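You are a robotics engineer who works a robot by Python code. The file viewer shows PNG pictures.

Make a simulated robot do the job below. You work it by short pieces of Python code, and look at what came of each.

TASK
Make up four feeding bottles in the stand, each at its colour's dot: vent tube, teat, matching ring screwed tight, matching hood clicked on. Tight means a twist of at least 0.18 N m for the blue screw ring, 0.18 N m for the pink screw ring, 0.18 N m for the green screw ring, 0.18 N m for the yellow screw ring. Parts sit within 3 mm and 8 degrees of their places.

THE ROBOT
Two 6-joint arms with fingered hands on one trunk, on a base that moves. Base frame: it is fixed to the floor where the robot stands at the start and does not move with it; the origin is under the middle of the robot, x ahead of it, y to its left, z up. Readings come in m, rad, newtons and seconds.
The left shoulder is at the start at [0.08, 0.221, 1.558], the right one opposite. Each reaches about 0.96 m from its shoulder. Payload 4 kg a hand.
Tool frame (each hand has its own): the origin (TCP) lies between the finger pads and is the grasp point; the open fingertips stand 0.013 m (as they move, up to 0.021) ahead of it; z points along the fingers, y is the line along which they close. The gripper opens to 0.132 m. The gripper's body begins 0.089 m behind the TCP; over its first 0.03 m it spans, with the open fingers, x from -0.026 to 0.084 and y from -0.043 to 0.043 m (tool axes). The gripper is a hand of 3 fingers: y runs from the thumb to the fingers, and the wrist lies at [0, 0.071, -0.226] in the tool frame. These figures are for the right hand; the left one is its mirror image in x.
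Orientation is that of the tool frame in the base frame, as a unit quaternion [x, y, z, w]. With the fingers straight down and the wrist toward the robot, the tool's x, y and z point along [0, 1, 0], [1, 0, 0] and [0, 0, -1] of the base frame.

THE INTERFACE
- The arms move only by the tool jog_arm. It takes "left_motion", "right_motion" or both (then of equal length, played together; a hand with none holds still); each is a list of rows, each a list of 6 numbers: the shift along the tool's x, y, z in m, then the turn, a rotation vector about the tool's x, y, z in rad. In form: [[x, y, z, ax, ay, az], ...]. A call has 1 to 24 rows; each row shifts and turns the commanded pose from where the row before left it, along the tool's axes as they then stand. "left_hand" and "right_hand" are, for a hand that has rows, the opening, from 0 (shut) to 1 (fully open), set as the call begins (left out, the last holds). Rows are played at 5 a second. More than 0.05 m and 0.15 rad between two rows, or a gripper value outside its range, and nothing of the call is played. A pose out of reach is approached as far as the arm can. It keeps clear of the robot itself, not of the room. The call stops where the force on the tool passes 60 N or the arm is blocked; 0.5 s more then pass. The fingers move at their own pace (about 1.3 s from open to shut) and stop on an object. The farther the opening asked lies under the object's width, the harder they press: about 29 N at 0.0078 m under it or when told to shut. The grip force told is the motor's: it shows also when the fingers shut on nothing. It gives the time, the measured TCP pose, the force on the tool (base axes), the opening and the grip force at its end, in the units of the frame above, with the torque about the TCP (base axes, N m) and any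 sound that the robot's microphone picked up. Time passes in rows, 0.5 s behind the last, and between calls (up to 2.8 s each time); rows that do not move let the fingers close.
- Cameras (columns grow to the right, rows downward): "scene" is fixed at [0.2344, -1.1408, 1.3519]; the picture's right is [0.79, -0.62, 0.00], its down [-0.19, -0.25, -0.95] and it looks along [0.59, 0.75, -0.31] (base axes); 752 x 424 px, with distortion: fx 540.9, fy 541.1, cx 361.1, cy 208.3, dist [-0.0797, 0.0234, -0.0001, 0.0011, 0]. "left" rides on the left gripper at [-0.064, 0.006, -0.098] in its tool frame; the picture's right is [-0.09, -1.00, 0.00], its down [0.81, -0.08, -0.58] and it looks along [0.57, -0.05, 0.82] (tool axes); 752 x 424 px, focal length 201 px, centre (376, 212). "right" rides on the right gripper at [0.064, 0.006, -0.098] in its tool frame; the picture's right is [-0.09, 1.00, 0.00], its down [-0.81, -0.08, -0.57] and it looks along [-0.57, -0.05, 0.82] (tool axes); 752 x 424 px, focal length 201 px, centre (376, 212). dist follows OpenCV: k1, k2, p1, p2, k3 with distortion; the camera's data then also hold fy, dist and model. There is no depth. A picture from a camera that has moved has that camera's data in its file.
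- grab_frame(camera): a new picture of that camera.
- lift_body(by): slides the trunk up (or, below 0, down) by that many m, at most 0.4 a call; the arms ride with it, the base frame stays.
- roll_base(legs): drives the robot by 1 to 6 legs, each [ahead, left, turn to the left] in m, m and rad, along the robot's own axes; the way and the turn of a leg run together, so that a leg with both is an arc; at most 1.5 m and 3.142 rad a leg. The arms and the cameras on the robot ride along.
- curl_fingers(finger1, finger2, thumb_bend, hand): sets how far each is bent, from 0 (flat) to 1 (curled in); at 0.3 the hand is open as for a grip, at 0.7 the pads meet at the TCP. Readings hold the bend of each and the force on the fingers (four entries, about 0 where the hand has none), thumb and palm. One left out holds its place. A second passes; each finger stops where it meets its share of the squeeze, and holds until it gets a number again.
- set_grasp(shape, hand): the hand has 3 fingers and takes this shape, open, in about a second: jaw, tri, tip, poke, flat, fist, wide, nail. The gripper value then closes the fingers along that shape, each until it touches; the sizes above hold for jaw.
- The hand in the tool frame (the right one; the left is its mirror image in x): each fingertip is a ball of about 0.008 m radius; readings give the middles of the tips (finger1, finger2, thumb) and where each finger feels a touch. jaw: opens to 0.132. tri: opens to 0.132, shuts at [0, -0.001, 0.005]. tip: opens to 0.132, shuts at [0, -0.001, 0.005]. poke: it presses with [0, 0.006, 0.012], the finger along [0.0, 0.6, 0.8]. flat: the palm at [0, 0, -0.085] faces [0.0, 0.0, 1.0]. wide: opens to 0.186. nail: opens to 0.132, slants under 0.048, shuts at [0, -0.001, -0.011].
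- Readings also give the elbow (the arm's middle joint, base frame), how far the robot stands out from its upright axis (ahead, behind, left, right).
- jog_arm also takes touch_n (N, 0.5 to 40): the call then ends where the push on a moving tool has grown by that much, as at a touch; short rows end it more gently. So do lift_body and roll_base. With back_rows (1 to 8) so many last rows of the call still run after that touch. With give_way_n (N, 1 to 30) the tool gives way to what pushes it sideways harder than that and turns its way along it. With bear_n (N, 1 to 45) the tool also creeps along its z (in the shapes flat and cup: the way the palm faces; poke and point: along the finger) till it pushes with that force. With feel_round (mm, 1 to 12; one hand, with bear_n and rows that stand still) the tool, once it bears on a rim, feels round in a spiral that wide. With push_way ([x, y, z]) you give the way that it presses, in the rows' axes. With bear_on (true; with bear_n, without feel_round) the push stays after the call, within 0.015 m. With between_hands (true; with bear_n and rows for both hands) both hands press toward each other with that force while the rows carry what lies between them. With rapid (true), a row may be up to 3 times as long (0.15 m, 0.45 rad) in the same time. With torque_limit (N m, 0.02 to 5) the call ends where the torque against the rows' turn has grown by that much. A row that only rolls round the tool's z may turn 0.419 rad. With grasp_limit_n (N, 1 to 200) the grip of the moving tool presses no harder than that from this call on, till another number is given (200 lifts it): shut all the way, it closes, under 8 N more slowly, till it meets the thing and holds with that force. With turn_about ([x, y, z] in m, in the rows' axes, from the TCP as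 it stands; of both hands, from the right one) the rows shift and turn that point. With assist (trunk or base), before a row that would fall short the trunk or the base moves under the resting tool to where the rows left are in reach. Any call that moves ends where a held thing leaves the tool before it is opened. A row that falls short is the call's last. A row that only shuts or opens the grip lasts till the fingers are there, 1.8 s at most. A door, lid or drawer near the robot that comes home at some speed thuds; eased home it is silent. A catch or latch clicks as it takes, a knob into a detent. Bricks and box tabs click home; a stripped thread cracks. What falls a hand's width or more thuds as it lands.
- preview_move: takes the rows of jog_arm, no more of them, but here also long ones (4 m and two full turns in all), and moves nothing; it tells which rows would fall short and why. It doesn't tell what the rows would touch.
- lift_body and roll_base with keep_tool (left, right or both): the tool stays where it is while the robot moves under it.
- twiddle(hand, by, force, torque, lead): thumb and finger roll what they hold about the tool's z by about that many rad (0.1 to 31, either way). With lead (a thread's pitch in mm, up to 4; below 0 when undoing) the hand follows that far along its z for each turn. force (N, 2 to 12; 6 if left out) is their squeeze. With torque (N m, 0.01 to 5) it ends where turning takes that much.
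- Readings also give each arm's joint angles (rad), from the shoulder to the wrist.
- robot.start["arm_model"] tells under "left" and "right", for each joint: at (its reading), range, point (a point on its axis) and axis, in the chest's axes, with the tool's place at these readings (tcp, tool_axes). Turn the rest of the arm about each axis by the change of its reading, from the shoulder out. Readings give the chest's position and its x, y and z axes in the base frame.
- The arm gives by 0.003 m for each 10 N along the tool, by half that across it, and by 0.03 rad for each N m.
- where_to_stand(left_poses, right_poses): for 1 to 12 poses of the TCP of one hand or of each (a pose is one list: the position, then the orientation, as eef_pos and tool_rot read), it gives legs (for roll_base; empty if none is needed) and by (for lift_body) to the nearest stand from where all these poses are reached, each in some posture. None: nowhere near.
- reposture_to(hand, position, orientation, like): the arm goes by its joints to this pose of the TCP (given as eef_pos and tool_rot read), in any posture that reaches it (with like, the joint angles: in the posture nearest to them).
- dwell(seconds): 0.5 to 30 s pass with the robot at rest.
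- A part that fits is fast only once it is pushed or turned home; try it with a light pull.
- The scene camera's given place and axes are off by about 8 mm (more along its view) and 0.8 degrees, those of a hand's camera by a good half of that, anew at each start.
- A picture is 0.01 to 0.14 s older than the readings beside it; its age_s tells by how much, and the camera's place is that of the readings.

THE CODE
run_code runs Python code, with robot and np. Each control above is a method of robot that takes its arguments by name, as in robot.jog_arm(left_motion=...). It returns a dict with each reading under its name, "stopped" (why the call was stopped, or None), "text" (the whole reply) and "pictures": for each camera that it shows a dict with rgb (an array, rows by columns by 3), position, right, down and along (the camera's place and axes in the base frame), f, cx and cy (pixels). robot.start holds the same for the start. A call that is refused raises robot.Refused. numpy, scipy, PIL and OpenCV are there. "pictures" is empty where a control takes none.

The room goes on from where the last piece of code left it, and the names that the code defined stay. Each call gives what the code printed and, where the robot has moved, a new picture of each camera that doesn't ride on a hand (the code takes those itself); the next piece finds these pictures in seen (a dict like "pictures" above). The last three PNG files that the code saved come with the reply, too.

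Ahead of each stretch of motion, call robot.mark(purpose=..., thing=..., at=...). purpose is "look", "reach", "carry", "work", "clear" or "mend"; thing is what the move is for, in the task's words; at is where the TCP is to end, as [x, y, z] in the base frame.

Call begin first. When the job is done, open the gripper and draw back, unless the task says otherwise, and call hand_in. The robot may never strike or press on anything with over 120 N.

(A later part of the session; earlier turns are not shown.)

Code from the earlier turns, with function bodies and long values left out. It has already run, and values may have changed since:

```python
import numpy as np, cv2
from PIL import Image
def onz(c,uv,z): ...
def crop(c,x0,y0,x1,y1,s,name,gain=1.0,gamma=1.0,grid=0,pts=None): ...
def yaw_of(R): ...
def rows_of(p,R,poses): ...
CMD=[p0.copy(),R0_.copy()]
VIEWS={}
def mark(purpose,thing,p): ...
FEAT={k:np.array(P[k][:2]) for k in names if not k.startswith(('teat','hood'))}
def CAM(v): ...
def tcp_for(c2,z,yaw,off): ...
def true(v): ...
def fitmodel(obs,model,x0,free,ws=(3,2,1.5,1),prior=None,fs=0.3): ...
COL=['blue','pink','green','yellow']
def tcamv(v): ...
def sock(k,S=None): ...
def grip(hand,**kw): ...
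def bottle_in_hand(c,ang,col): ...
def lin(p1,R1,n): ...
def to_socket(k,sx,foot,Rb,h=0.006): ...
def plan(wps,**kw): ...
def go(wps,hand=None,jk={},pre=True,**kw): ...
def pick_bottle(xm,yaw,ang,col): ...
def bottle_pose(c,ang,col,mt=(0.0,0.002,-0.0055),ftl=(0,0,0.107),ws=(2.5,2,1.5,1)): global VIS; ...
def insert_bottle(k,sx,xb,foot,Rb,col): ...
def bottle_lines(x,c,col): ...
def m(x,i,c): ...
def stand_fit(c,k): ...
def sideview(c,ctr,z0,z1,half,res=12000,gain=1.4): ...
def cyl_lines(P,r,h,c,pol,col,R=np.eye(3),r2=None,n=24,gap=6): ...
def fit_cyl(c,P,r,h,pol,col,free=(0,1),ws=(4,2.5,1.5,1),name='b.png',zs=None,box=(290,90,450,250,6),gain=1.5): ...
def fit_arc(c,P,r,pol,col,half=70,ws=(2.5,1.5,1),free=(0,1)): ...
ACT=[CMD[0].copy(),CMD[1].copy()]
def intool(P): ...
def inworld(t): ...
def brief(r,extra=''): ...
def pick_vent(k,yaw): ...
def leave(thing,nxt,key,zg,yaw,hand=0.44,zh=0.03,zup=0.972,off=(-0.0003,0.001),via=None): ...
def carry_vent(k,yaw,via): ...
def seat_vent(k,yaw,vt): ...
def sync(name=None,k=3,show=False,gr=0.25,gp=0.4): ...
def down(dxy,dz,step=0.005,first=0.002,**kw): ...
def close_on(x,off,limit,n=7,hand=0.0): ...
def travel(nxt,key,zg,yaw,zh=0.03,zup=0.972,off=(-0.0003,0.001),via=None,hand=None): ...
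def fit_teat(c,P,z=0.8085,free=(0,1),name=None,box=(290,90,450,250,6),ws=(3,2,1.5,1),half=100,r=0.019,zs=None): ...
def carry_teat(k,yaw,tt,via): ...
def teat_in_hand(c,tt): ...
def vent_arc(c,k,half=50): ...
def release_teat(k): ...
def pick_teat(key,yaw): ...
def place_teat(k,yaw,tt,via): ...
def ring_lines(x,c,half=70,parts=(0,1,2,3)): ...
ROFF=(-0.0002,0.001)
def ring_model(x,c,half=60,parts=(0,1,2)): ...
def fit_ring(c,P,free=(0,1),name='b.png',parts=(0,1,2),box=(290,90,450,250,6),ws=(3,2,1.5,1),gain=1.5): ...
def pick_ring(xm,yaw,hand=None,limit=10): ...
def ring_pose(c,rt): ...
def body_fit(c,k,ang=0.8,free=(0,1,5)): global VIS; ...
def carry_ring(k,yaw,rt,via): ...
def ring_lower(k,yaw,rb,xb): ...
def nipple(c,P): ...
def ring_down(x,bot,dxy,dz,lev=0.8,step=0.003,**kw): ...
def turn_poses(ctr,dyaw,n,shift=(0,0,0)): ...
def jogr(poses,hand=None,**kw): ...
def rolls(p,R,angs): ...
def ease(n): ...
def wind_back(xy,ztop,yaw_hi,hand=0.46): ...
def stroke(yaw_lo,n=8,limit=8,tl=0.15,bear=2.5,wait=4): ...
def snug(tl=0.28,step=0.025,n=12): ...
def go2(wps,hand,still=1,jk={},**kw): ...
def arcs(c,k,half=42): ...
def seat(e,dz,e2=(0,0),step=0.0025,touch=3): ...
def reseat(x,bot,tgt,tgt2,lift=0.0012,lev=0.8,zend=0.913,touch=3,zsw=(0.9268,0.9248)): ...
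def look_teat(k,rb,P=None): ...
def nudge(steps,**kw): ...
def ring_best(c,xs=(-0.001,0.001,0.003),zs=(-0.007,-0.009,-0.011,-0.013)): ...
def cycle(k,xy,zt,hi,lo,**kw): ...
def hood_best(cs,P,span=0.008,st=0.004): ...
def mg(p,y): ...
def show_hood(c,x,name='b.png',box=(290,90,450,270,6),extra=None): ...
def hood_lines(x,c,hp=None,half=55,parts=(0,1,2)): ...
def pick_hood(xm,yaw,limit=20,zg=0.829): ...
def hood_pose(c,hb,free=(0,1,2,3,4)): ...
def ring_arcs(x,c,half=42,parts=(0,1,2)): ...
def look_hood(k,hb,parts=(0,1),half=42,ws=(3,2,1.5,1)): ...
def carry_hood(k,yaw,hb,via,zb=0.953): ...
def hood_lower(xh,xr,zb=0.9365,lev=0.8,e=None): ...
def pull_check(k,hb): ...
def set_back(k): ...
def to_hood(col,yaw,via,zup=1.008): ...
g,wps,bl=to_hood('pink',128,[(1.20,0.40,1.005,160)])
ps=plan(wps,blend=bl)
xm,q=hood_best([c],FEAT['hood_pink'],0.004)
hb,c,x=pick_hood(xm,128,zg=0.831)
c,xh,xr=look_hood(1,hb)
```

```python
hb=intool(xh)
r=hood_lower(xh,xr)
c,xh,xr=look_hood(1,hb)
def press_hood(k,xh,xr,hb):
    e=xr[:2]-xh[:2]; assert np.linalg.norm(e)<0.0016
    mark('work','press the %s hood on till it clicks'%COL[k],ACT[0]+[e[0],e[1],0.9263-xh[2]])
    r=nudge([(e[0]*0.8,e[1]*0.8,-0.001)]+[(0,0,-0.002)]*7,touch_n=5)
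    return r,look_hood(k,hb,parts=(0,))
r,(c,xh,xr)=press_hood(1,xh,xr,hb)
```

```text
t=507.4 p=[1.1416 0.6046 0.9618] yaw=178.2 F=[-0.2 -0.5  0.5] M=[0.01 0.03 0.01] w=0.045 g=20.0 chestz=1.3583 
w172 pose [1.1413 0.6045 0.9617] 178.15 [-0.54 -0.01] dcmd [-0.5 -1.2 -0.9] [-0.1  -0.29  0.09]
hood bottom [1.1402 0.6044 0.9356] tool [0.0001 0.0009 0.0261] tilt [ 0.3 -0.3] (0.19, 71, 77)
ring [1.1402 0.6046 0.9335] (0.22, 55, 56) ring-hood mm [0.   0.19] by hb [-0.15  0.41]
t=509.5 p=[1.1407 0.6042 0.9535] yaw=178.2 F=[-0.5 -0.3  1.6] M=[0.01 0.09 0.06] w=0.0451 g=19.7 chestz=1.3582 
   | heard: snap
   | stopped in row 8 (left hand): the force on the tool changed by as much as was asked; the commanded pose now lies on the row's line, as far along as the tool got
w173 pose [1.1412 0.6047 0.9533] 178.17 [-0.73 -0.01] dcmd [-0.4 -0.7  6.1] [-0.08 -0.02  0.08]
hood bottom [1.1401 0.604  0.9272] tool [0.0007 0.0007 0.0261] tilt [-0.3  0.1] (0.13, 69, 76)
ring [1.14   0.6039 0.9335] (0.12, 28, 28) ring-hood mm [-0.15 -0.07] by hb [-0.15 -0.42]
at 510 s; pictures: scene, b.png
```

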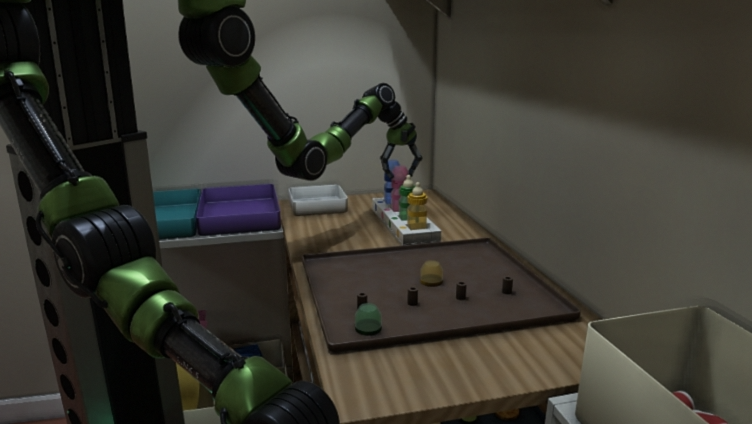

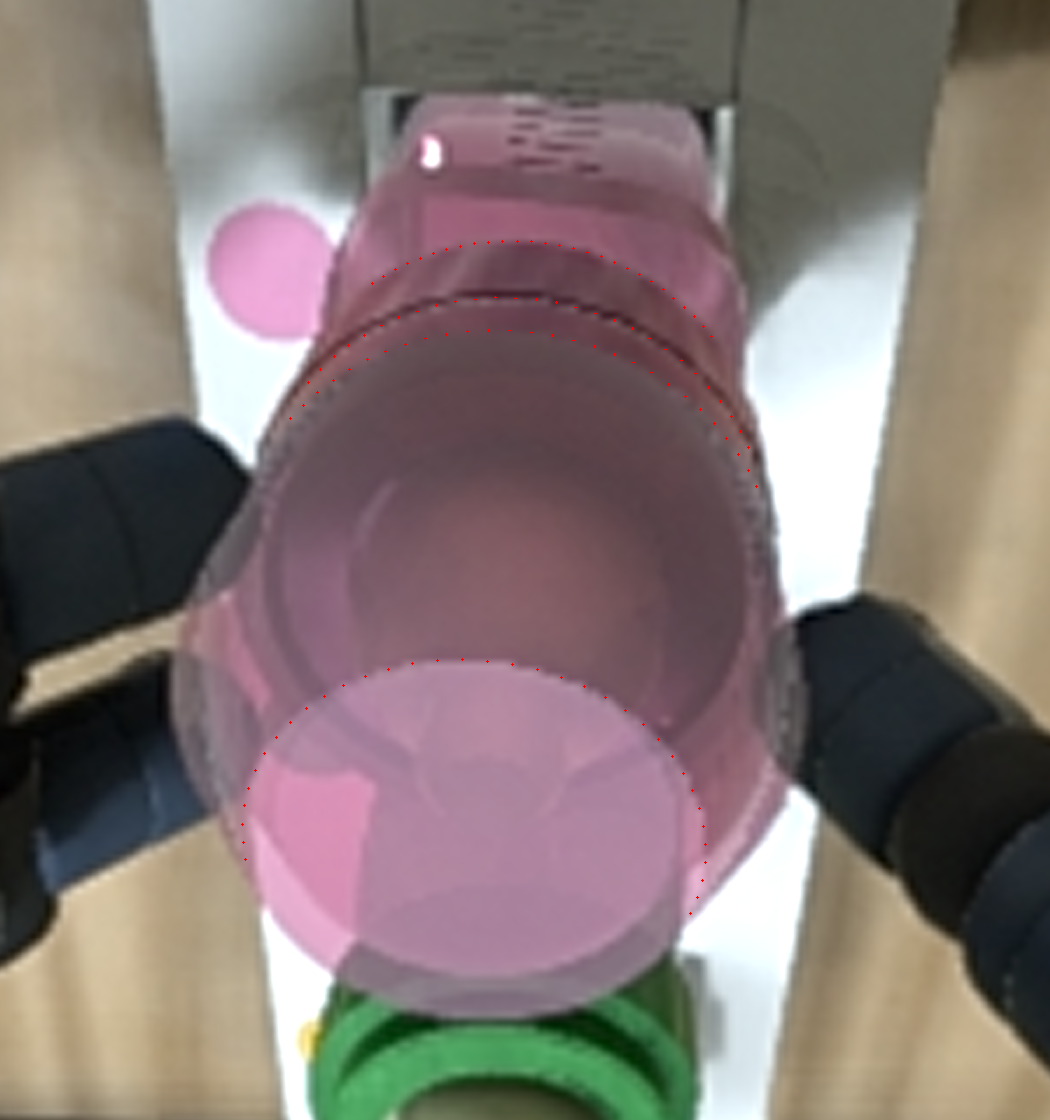

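```python
gap=pull_check(1,intool(xh))
```

```text
t=510.4 p=[1.1432 0.6058 0.9567] yaw=178.2 F=[-0.7 -0.6 -0.8] M=[0.01 0.04 0.02] w=0.0451 g=20.1 chestz=1.3583 
w174 pose [1.1423 0.6055 0.9567] 178.15 [-0.69 -0.01] dcmd [ 1.2  0.8 -0.7] [-0.06 -0.06  0.05]
hood bottom [1.1412 0.6048 0.9306] tool [0.0007 0.0008 0.0261] tilt [-0.5  0.3] (0.16, 65, 69)
ring top minus hood bottom, mm 6.3 (0.14, 28, 28)
at 510 s; pictures: scene, a.png
```

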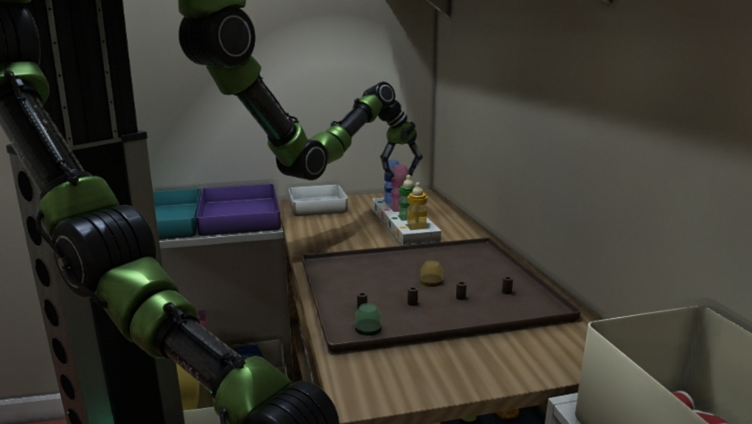

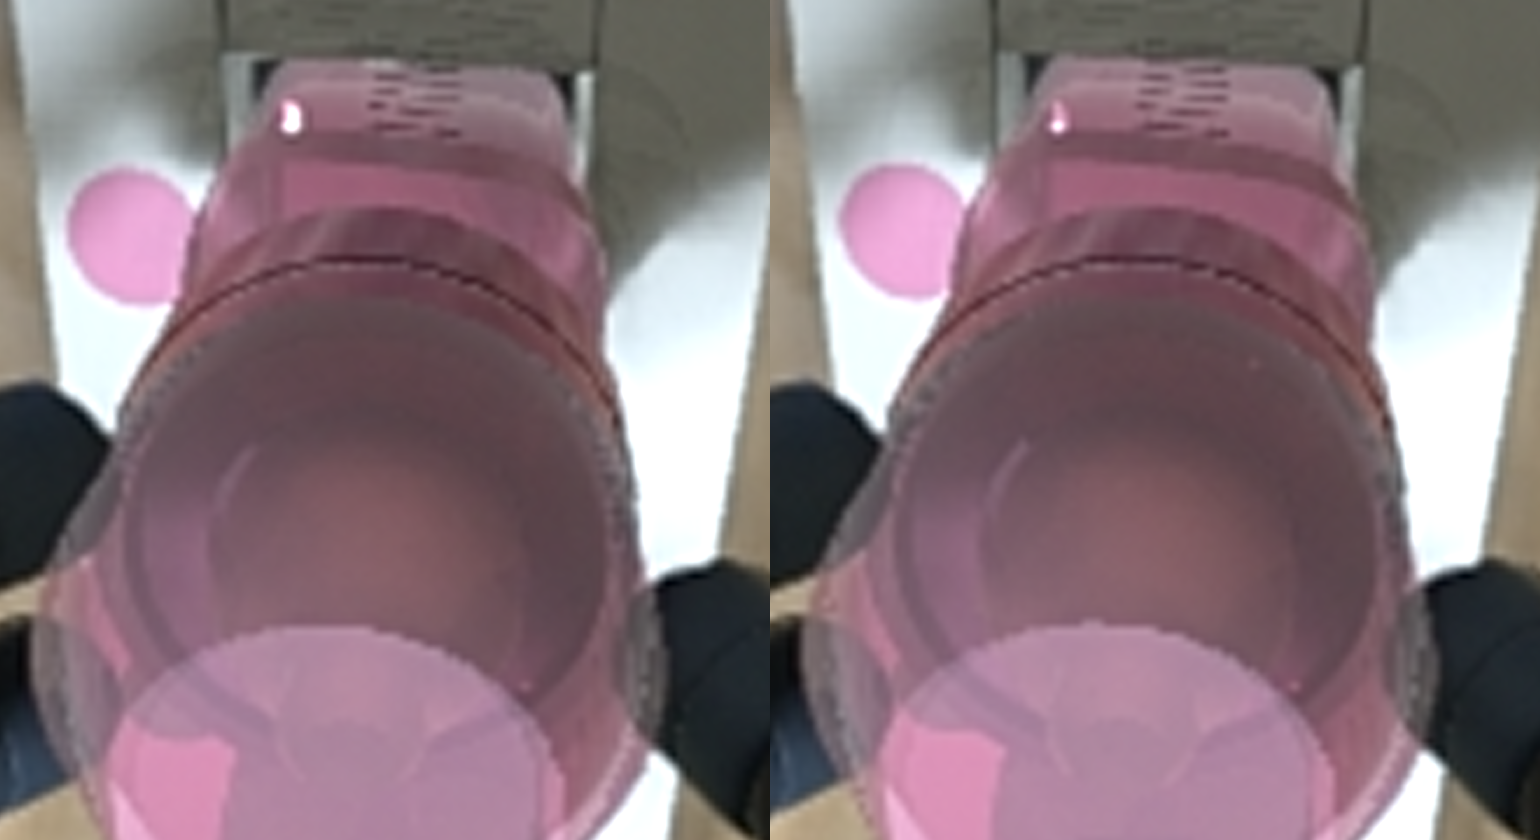

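```python
r=set_back(1)
g,wps,bl=to_hood('green',114,[(1.085,0.40,1.003,160)])
ps=plan(wps,blend=bl); print(np.array([np.r_[a,yaw_of(b),mg(a,yaw_of(b))] for a,b in ps]))
print(robot.preview_move(left_motion=rows_of(CMD[0],CMD[1],ps+[(ps[-1][0]-[0,0,0.048],ps[-1][1])]))['text'])
mark('reach','green hood',(g[0],g[1],0.831))
r=go2(wps,0.52,blend=bl)
c=sync(show=True); xm,q=hood_best([c],FEAT['hood_green'],0.004); print(xm,q,intool(xm)); show_hood(c,xm)
```

```text
t=511.3 p=[1.1406 0.604  0.9536] yaw=178.2 F=[-0.3 -0.6  3.3] M=[-0.01  0.12  0.03] w=0.0451 g=20.3 chestz=1.3584 
[[  1.1412   0.6047   0.9653 178.1176   0.36  ]
 [  1.1412   0.6046   0.9913 178.1127   0.36  ]
 [  1.1334   0.5764   1.0073 175.6197   0.38  ]
 [  1.1218   0.5339   1.0063 171.8566   0.33  ]
 [  1.1101   0.4914   1.0052 168.0934   0.28  ]
 [  1.0984   0.4489   1.0042 164.3303   0.25  ]
 [  1.0857   0.4068   1.0016 160.4182   0.22  ]
 [  1.0704   0.3661   0.9946 156.1329   0.21  ]
 [  1.0535   0.3265   0.9848 151.6383   0.22  ]
 [  1.0366   0.287    0.975  147.1403   0.23  ]
 [  1.0196   0.2475   0.9653 142.6424   0.26  ]
 [  1.0027   0.208    0.9555 138.1444   0.24  ]
 [  0.9857   0.1685   0.9457 133.6465   0.23  ]
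 [  0.9688   0.129    0.9359 129.1485   0.23  ]
 [  0.9518   0.0895   0.9262 124.6506   0.25  ]
 [  0.935    0.0502   0.9165 120.1877   0.28  ]
 [  0.9209   0.0172   0.9083 116.4287   0.27  ]
 [  0.9111  -0.0056   0.8972 114.3874   0.25  ]
 [  0.906   -0.0175   0.8847 114.0066   0.24  ]
 [  0.9038  -0.0225   0.878  114.       0.23  ]]
every row is in reach
left fingertips at the last pose, as now bent (base frame): [[0.819, -0.379, 0.826], [0.795, -0.377, 0.826], [0.805, -0.438, 0.828]]
{'margin': np.float64(0.213), 'forearm_low': np.float64(1.002), 'dq': np.float64(0.13), 'n': 21}
t=517.4 p=[ 0.9013 -0.0244  0.8793] yaw=113.9 F=[0.3 0.  0. ] M=[0.   0.02 0.  ] w=0.0682 g=0.1 chestz=1.3577 
w175 pose [ 0.9028 -0.0245  0.8794] 113.9 [-0.25  0.2 ] dcmd [-1.1 -2.   1.4] [ 0.2   0.25 -0.1 ]
[ 0.9032 -0.0227  0.806   0.      0.    ] (0.21, 70, 87) [-0.0013  0.0011  0.0734]
at 517 s; pictures: scene, a.png, b.png
```

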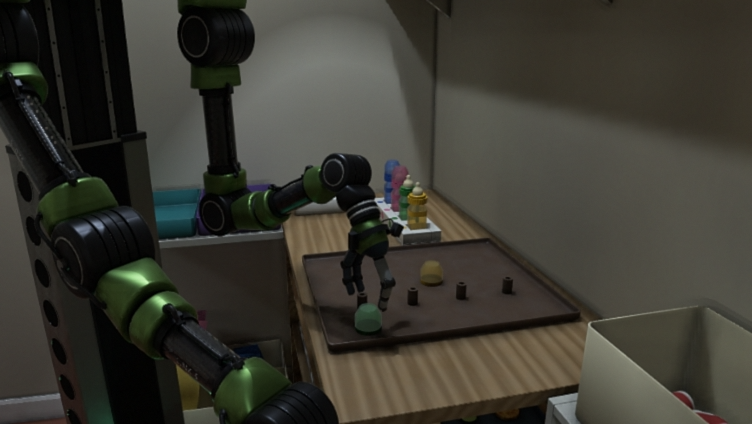

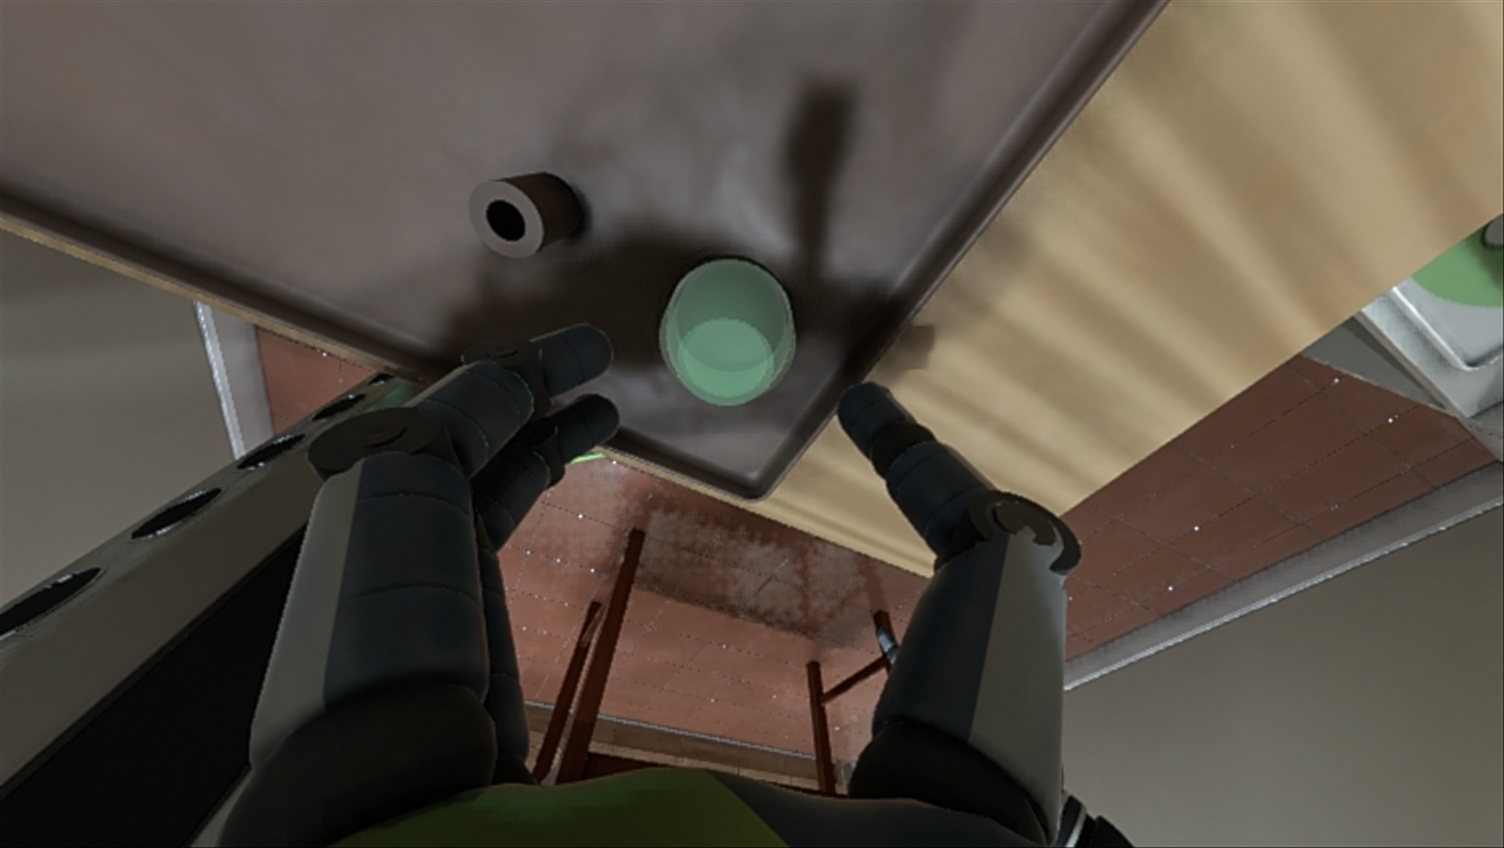

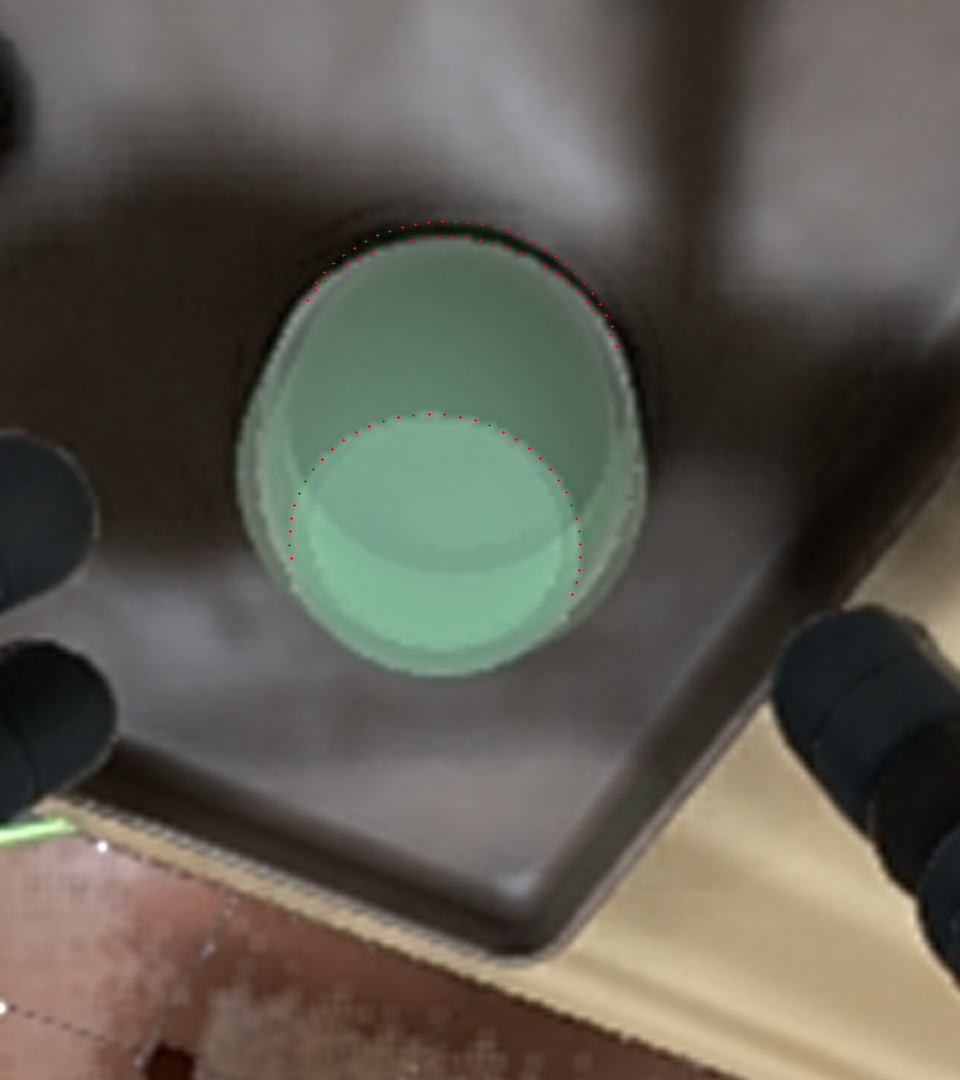

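```python
CMD[0]=0.3*CMD[0]+0.7*ACT[0]
hb,c,x=pick_hood(xm,114,zg=0.831); show_hood(c,x,'a.png')
assert abs(hb[0])<0.003 and abs(hb[1]-0.001)<0.002
r=carry_hood(2,174,hb,[0.90,(1.075,0.34,1.022,155)])
c,xh,xr=look_hood(2,hb)
```

```text
{'margin': np.float64(0.236), 'forearm_low': np.float64(1.024), 'dq': np.float64(0.05), 'n': 4}
t=518.6 p=[ 0.9047 -0.0209  0.831 ] yaw=113.8 F=[-0.3  0.1  0.1] M=[0.03 0.01 0.01] w=0.0682 g=0.1 chestz=1.3577 
w176 pose [ 0.905  -0.0208  0.8306] 113.9 [-0.22  0.16] dcmd [ 1.6  2.9 -0.4] [ 0.16  0.22 -0.1 ]
before closing [ 0.9041 -0.0219  0.806   0.      0.    ] (0.24, 74, 83) [ 0.0012 -0.0008  0.0246]
correction [ 1.4 -1.8 -0.4]
t=521.1 p=[ 0.904  -0.0215  0.8301] yaw=113.9 F=[-0.   1.2  0.2] M=[-0.   -0.01 -0.01] w=0.0442 g=19.9 chestz=1.3577 
[9.2, 9.6, 0.0, 0.0, 19.1, 0.0] [[-0.0122, 0.0282, 0.0053], [0.012, 0.0303, 0.0056], [-0.0005, -0.0302, 0.0023]]
w177 pose [ 0.9043 -0.021   0.8305] 113.94 [-0.23  0.22] dcmd [-0.1  2.  -0.5] [ 0.18  0.18 -0.03]
held [ 0.9014 -0.0209  0.806   0.      0.    ] (0.29, 56, 79) [0.0026 0.0012 0.0245]
{'margin': np.float64(0.159), 'forearm_low': np.float64(0.999), 'dq': np.float64(0.13), 'n': 19}
t=526.2 p=[1.1433 0.5249 0.9771] yaw=173.8 F=[0.  0.7 0.4] M=[-0.01  0.    0.02] w=0.0439 g=20.4 chestz=1.3573 
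w178 pose [1.1431 0.5249 0.9773] 173.71 [-0.07  0.01] dcmd [-0.2  1.8 -0.2] [ 0.01  0.07 -0.29]
hood bottom [1.1427 0.523  0.9528] tool [0.002  0.0001 0.0245] tilt [ 1.  -1.2] (0.17, 76, 87)
ring [1.1417 0.5206 0.9335] (0.14, 56, 56) ring-hood mm [-1.03 -2.42] by hb [ 0.1  -1.91]
at 526 s; pictures: scene, a.png, b.png
```

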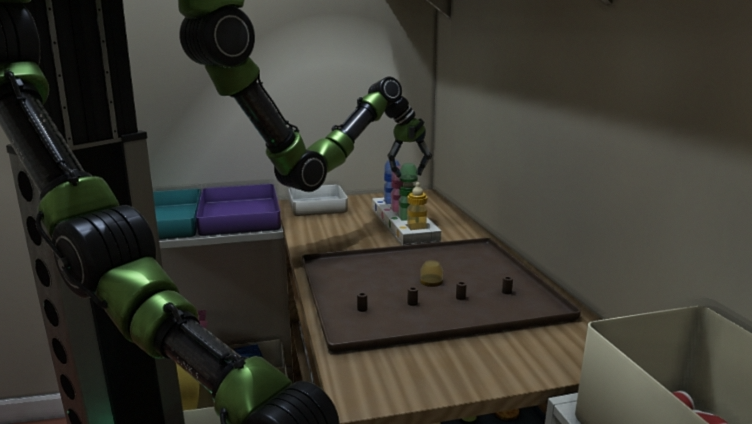

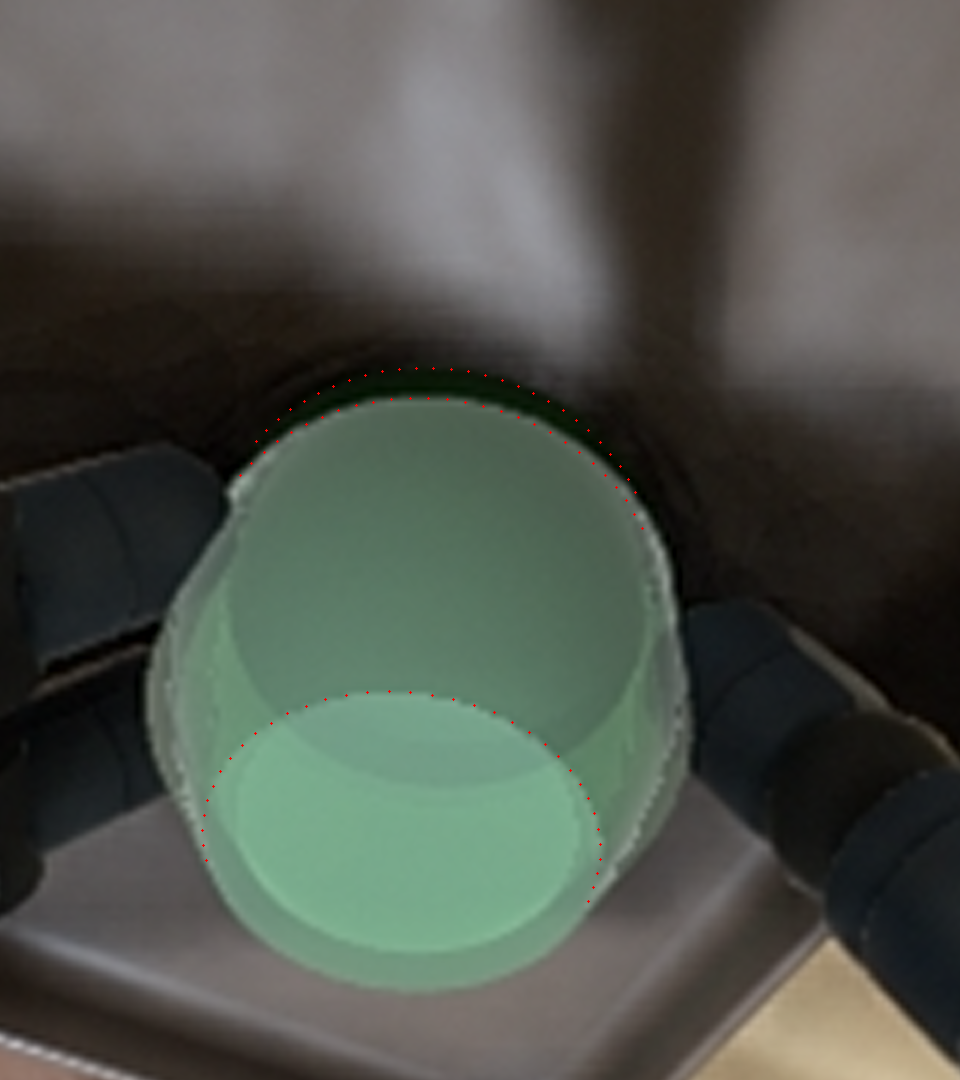

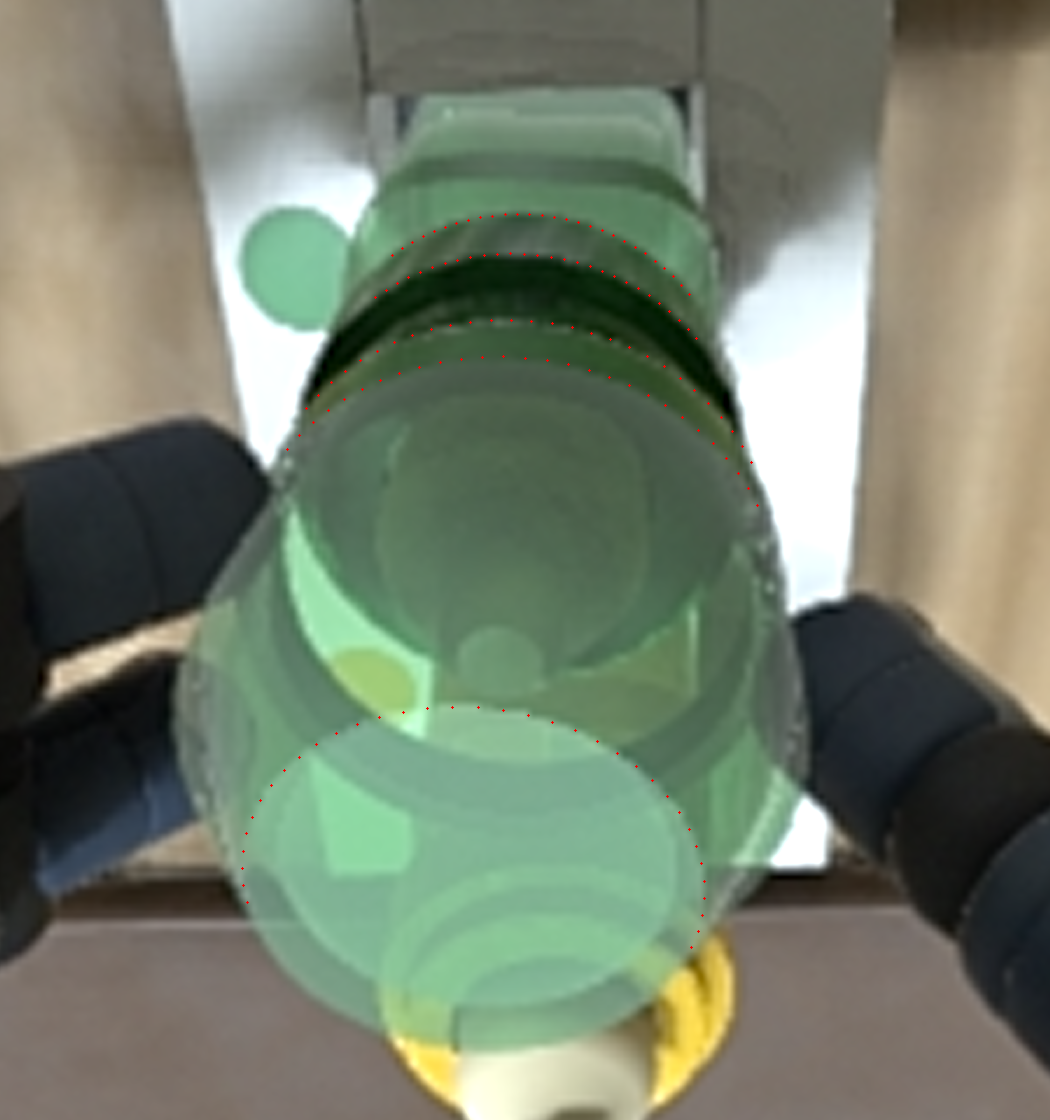

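```python
hb=intool(xh)
r=hood_lower(xh,xr,lev=0.7)
c,xh,xr=look_hood(2,hb)
r,(c,xh,xr)=press_hood(2,xh,xr,hb)
```

```text
t=527.2 p=[1.1418 0.5225 0.9613] yaw=174.3 F=[-0.4  0.6 -0.7] M=[ 0.01 -0.02  0.  ] w=0.0439 g=20.1 chestz=1.3573 
w179 pose [1.1424 0.5222 0.9611] 174.31 [-0.97 -0.83] dcmd [-0.  -0.6  0.1] [-0.11  0.11  0.39]
hood bottom [1.1417 0.5202 0.9366] tool [0.0017 0.0001 0.0245] tilt [ 0.4 -0.4] (0.15, 76, 90)
ring [1.1412 0.52   0.9335] (0.17, 54, 56) ring-hood mm [-0.53 -0.15] by hb [-0.44  0.11]
t=529.4 p=[1.1426 0.5223 0.9511] yaw=174.3 F=[-0.6  0.1  1.2] M=[0.   0.02 0.  ] w=0.0438 g=19.6 chestz=1.3572 
   | heard: snap
   | stopped in row 8 (left hand): the force on the tool changed by as much as was asked; the commanded pose now lies on the row's line, as far along as the tool got
w180 pose [1.143  0.522  0.9517] 174.28 [-0.89 -0.73] dcmd [ 1.1 -0.4  5.7] [0.02 0.01 0.26]
hood bottom [1.1425 0.5195 0.9272] tool [ 0.0022 -0.      0.0245] tilt [0.1 0.3] (0.13, 77, 88)
ring [1.1425 0.5194 0.9335] (0.14, 28, 28) ring-hood mm [ 0.01 -0.17] by hb [ 0.14 -0.41]
at 529 s; pictures: scene, b.png
```

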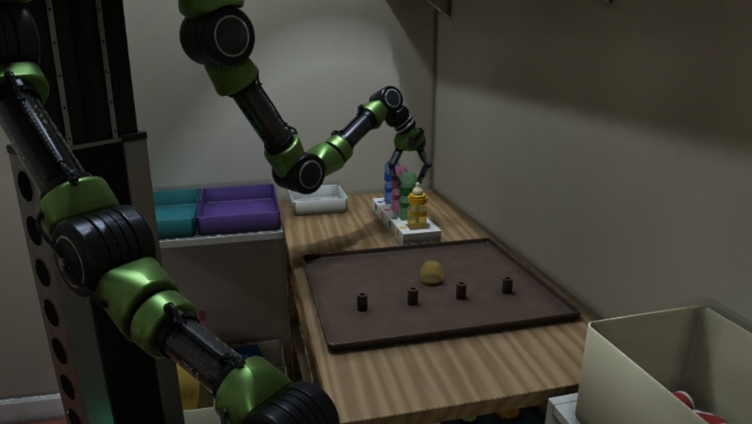

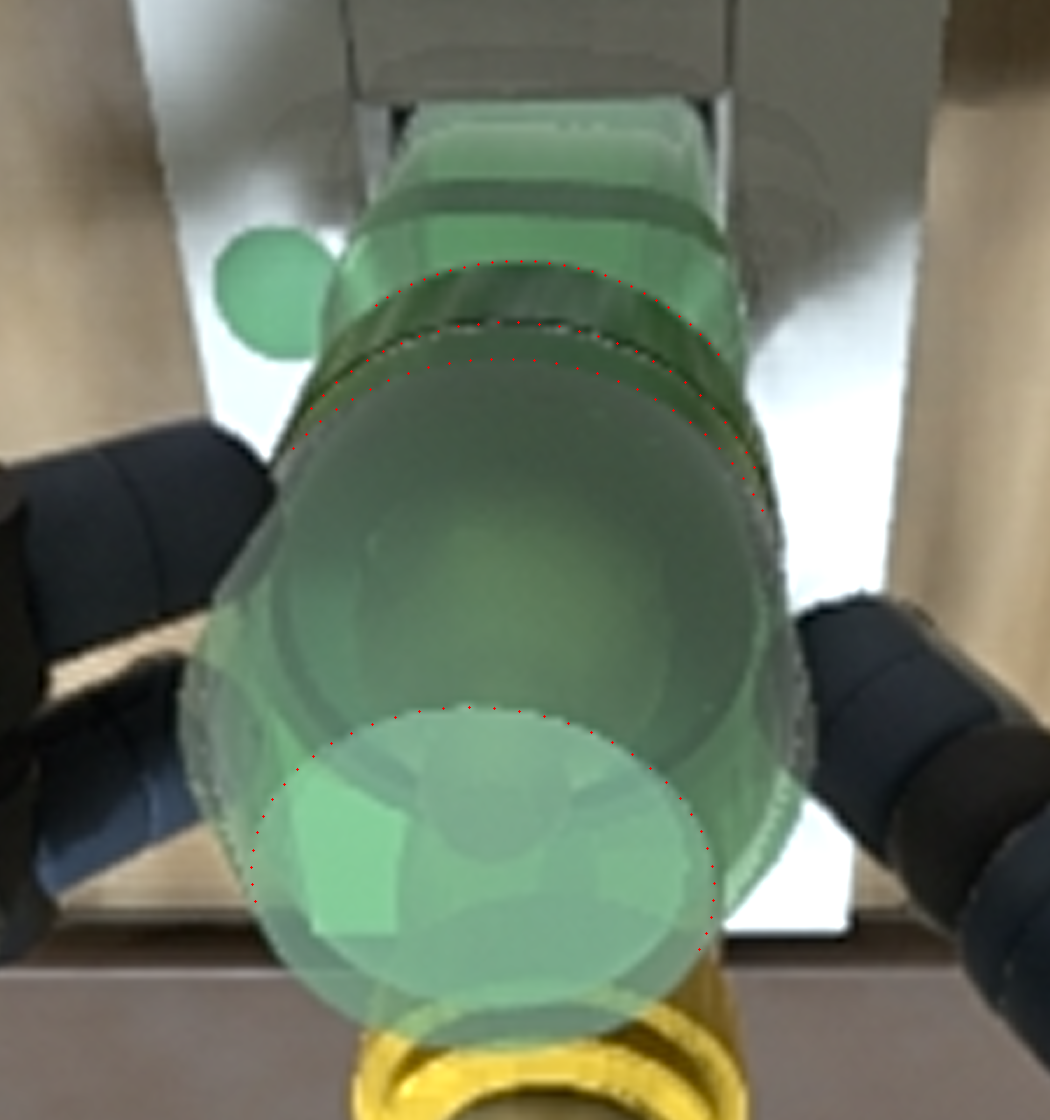

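```python
gap=pull_check(2,intool(xh))
```

```text
t=530.1 p=[1.1431 0.5218 0.9546] yaw=174.3 F=[-0.4  0.1 -0.7] M=[-0.03  0.02  0.02] w=0.0438 g=20.3 chestz=1.3573 
w181 pose [1.1427 0.5224 0.9544] 174.25 [-0.91 -0.77] dcmd [-0.4  0.3 -1.4] [-0.03  0.02  0.17]
hood bottom [1.1422 0.52   0.9299] tool [ 0.0021 -0.0001  0.0245] tilt [0.2 0.3] (0.17, 88, 93)
ring top minus hood bottom, mm 6.3 (0.14, 28, 28)
at 530 s; pictures: scene, a.png
```

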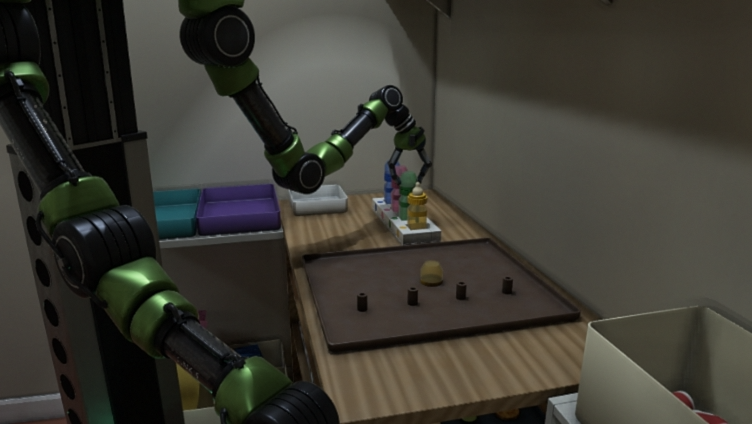

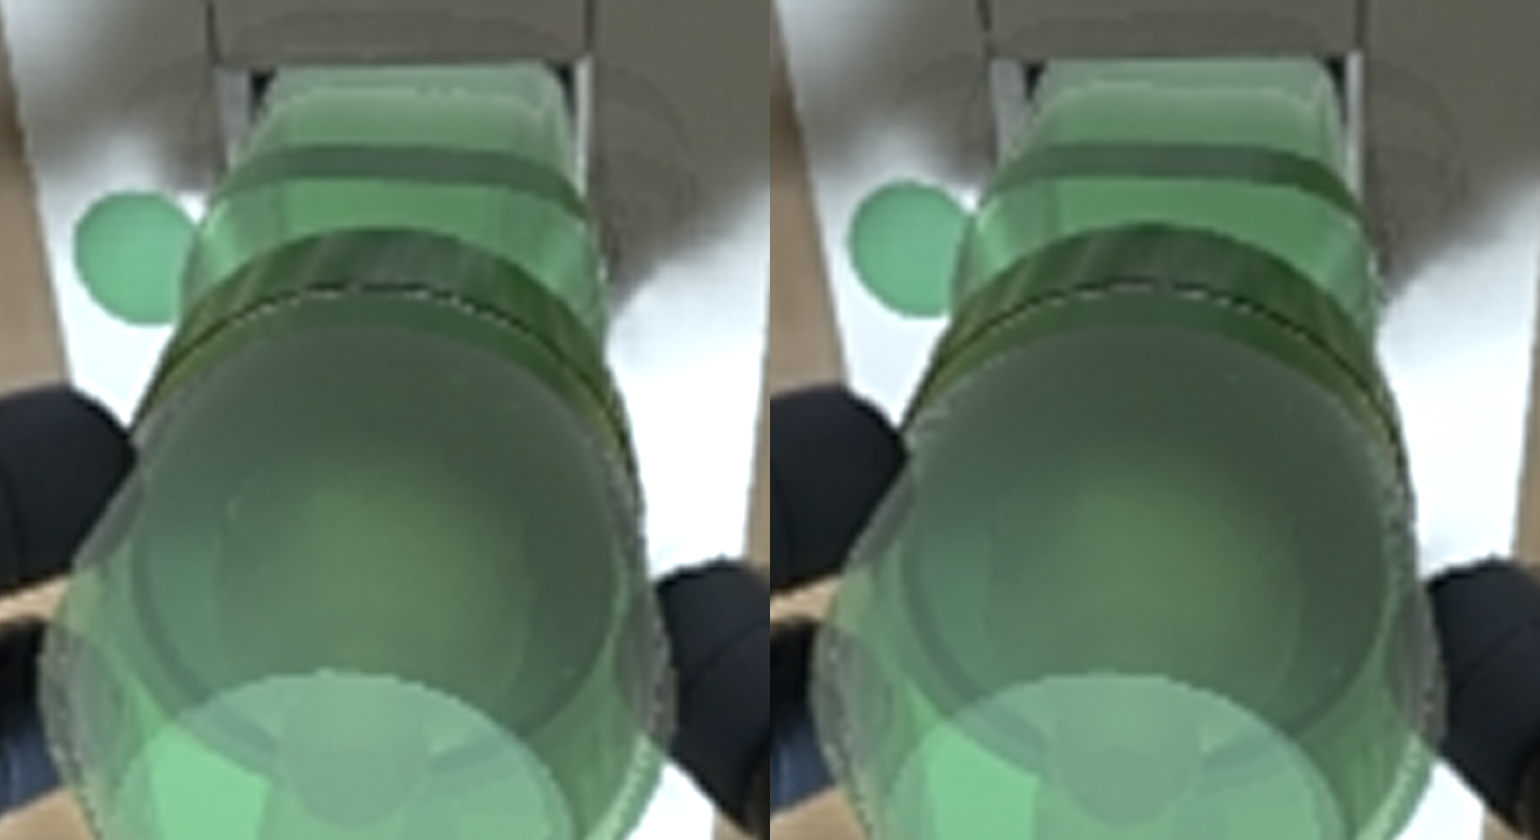

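```python
r=set_back(2)
g,wps,bl=to_hood('yellow',138,[(1.12,0.36,1.003,158)])
ps=plan(wps,blend=bl); print(np.array([np.r_[a,yaw_of(b),mg(a,yaw_of(b))] for a,b in ps]))
mark('reach','yellow hood',(g[0],g[1],0.831))
r=go2(wps,0.52,blend=bl)
c=sync(show=True); xm,q=hood_best([c],FEAT['hood_yellow'],0.004); print(xm,q,intool(xm)); show_hood(c,xm)
```

```text
t=530.9 p=[1.1435 0.5205 0.9515] yaw=174.3 F=[-0.5 -0.3  2.8] M=[ 0.01 -0.    0.05] w=0.0438 g=19.8 chestz=1.3574 
[[  1.143    0.522    0.9631 174.1282   0.41  ]
 [  1.143    0.522    0.9877 174.1282   0.39  ]
 [  1.1397   0.4989   1.0073 171.8209   0.34  ]
 [  1.1337   0.4566   1.006  167.6162   0.31  ]
 [  1.1277   0.4144   1.0047 163.4114   0.28  ]
 [  1.1218   0.3723   1.0008 159.1902   0.27  ]
 [  1.1163   0.3322   0.9877 155.0214   0.29  ]
 [  1.1113   0.2946   0.9681 151.013    0.33  ]
 [  1.1064   0.2572   0.9481 147.0169   0.38  ]
 [  1.1015   0.2205   0.9285 143.0902   0.39  ]
 [  1.0975   0.1901   0.9122 139.8553   0.4   ]
 [  1.0948   0.1695   0.8969 138.2943   0.41  ]
 [  1.0933   0.1581   0.8844 138.0045   0.4   ]
 [  1.0926   0.153    0.878  138.       0.4   ]]
{'margin': np.float64(0.267), 'forearm_low': np.float64(0.998), 'dq': np.float64(0.09), 'n': 15}
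t=535.3 p=[1.0929 0.1508 0.8766] yaw=137.8 F=[-0.2 -0.1  0.3] M=[-0.    0.01 -0.01] w=0.0681 g=0.1 chestz=1.357 
w182 pose [1.0926 0.1509 0.877 ] 137.73 [ 0.22 -0.01] dcmd [ 0.  -2.1 -1. ] [-0.01 -0.22 -0.27]
[1.0923 0.1544 0.806  0.     0.    ] (0.18, 70, 77) [-0.0022  0.0028  0.071 ]
at 535 s; pictures: scene, a.png, b.png
```

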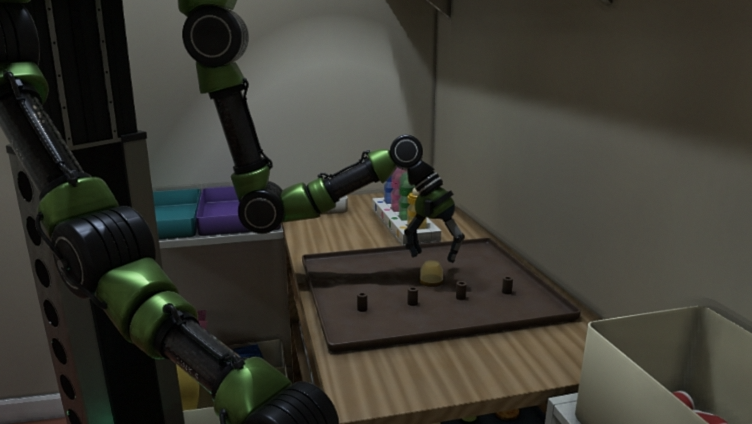

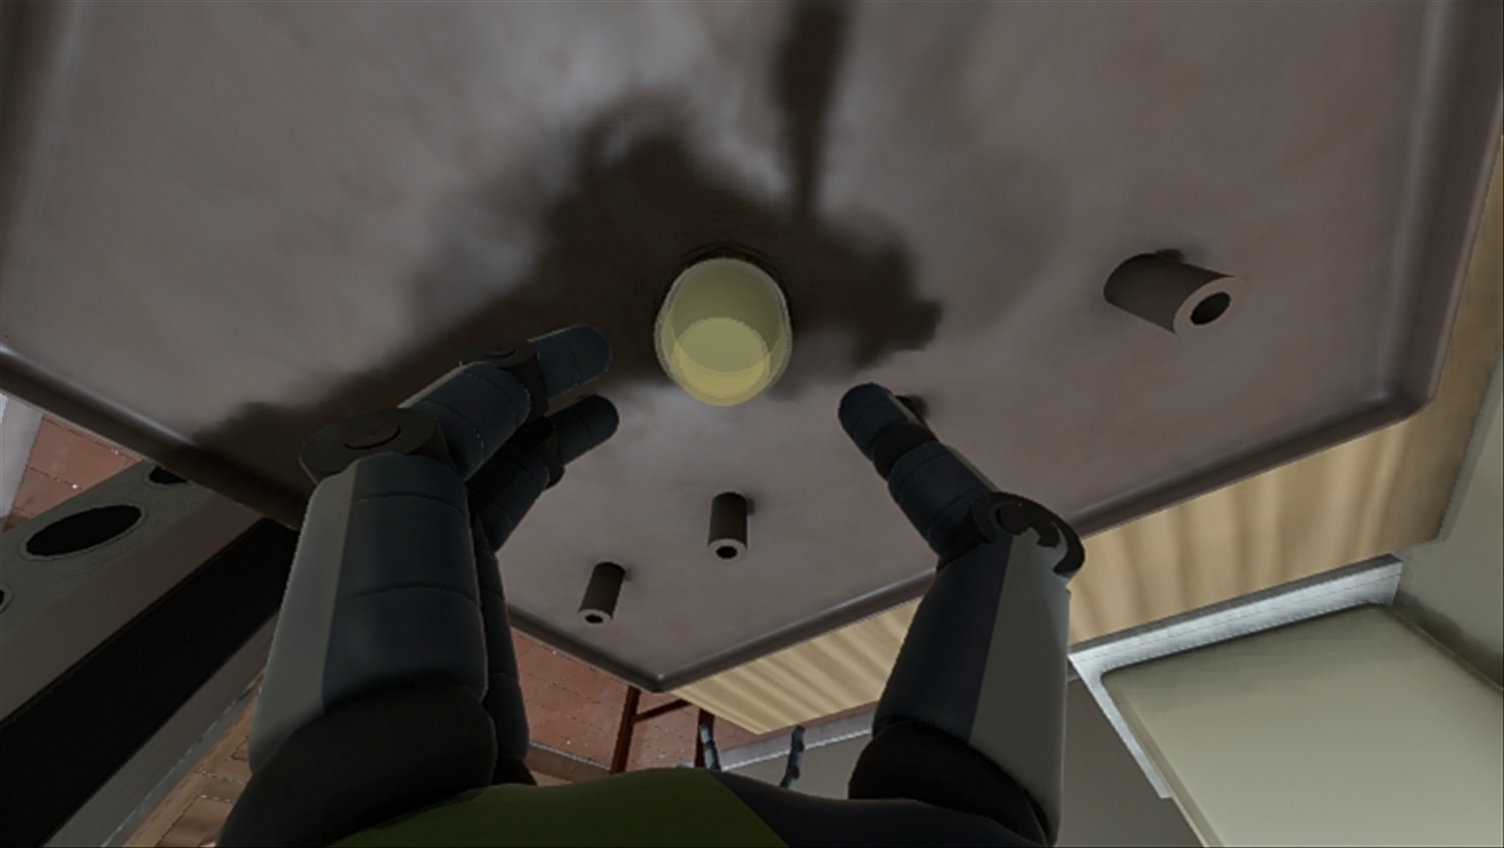

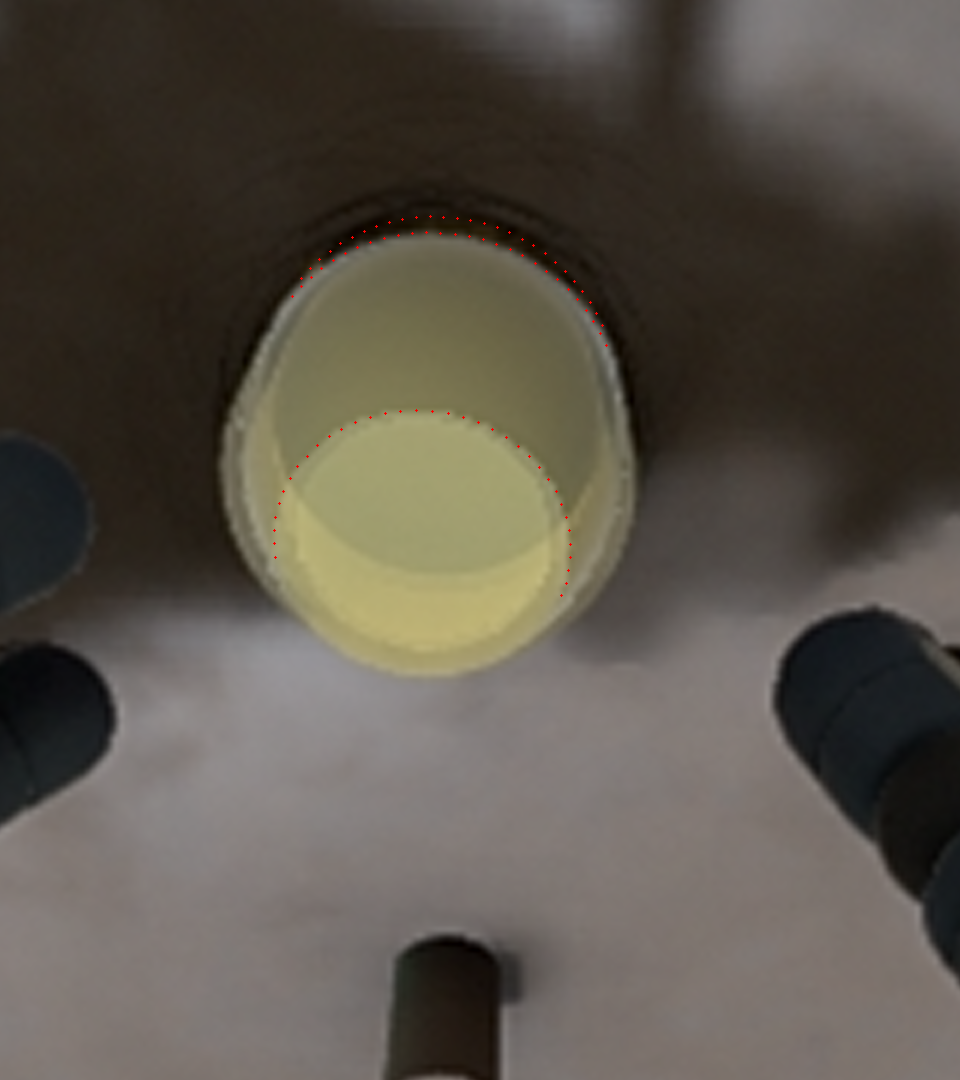

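```python
CMD[0]=0.3*CMD[0]+0.7*ACT[0]
hb,c,x=pick_hood(xm,138,zg=0.831); show_hood(c,x,'a.png')
assert abs(hb[0])<0.0035 and abs(hb[1]-0.001)<0.002
r=carry_hood(3,168,hb,[0.91,(1.125,0.335,1.022,158)])
c,xh,xr=look_hood(3,hb)
```

```text
{'margin': np.float64(0.409), 'forearm_low': np.float64(0.996), 'dq': np.float64(0.04), 'n': 4}
t=537.1 p=[1.0917 0.1537 0.8308] yaw=137.8 F=[ 0.7  0.3 -0.7] M=[0.   0.   0.01] w=0.0681 g=0.2 chestz=1.357 
w183 pose [1.0924 0.1538 0.831 ] 137.69 [ 0.22 -0.  ] dcmd [-0.5  0.2 -0. ] [-0.   -0.22 -0.31]
before closing [1.0929 0.1542 0.806  0.     0.    ] (0.26, 71, 84) [-0.0006 -0.      0.025 ]
correction [-0.4 -1.   0. ]
t=539.3 p=[1.0932 0.1546 0.8315] yaw=137.8 F=[ 0.1 -0.7  0.3] M=[ 0.    0.   -0.03] w=0.045 g=20.0 chestz=1.357 
[9.1, 10.0, 0.0, 0.0, 19.0, 0.0] [[-0.0122, 0.029, 0.005], [0.0119, 0.031, 0.0052], [0.0, -0.03, 0.003]]
w184 pose [1.0936 0.1543 0.8314] 137.7 [ 0.25 -0.05] dcmd [0.2 0.9 0.4] [-0.05 -0.19 -0.23]
held [1.0915 0.1546 0.806  0.     0.    ] (0.29, 58, 80) [0.0012 0.0018 0.0254]
{'margin': np.float64(0.242), 'forearm_low': np.float64(0.998), 'dq': np.float64(0.1), 'n': 13}
t=542.4 p=[1.142  0.4387 0.9763] yaw=168.0 F=[ 0.1 -0.2  0.3] M=[ 0.01  0.   -0.03] w=0.0449 g=19.8 chestz=1.358 
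w185 pose [1.142  0.4388 0.9766] 167.97 [-0.3   0.03] dcmd [-3.5  1.9 -1.8] [ 0.03  0.3  -0.03]
hood bottom [1.1413 0.4379 0.9512] tool [0.001  0.0004 0.0253] tilt [-0.1 -1.1] (0.15, 64, 75)
ring [1.1433 0.4368 0.9335] (0.18, 55, 56) ring-hood mm [ 2.08 -1.13] by hb [ 3.52 -1.14]
at 542 s; pictures: scene, a.png, b.png
```

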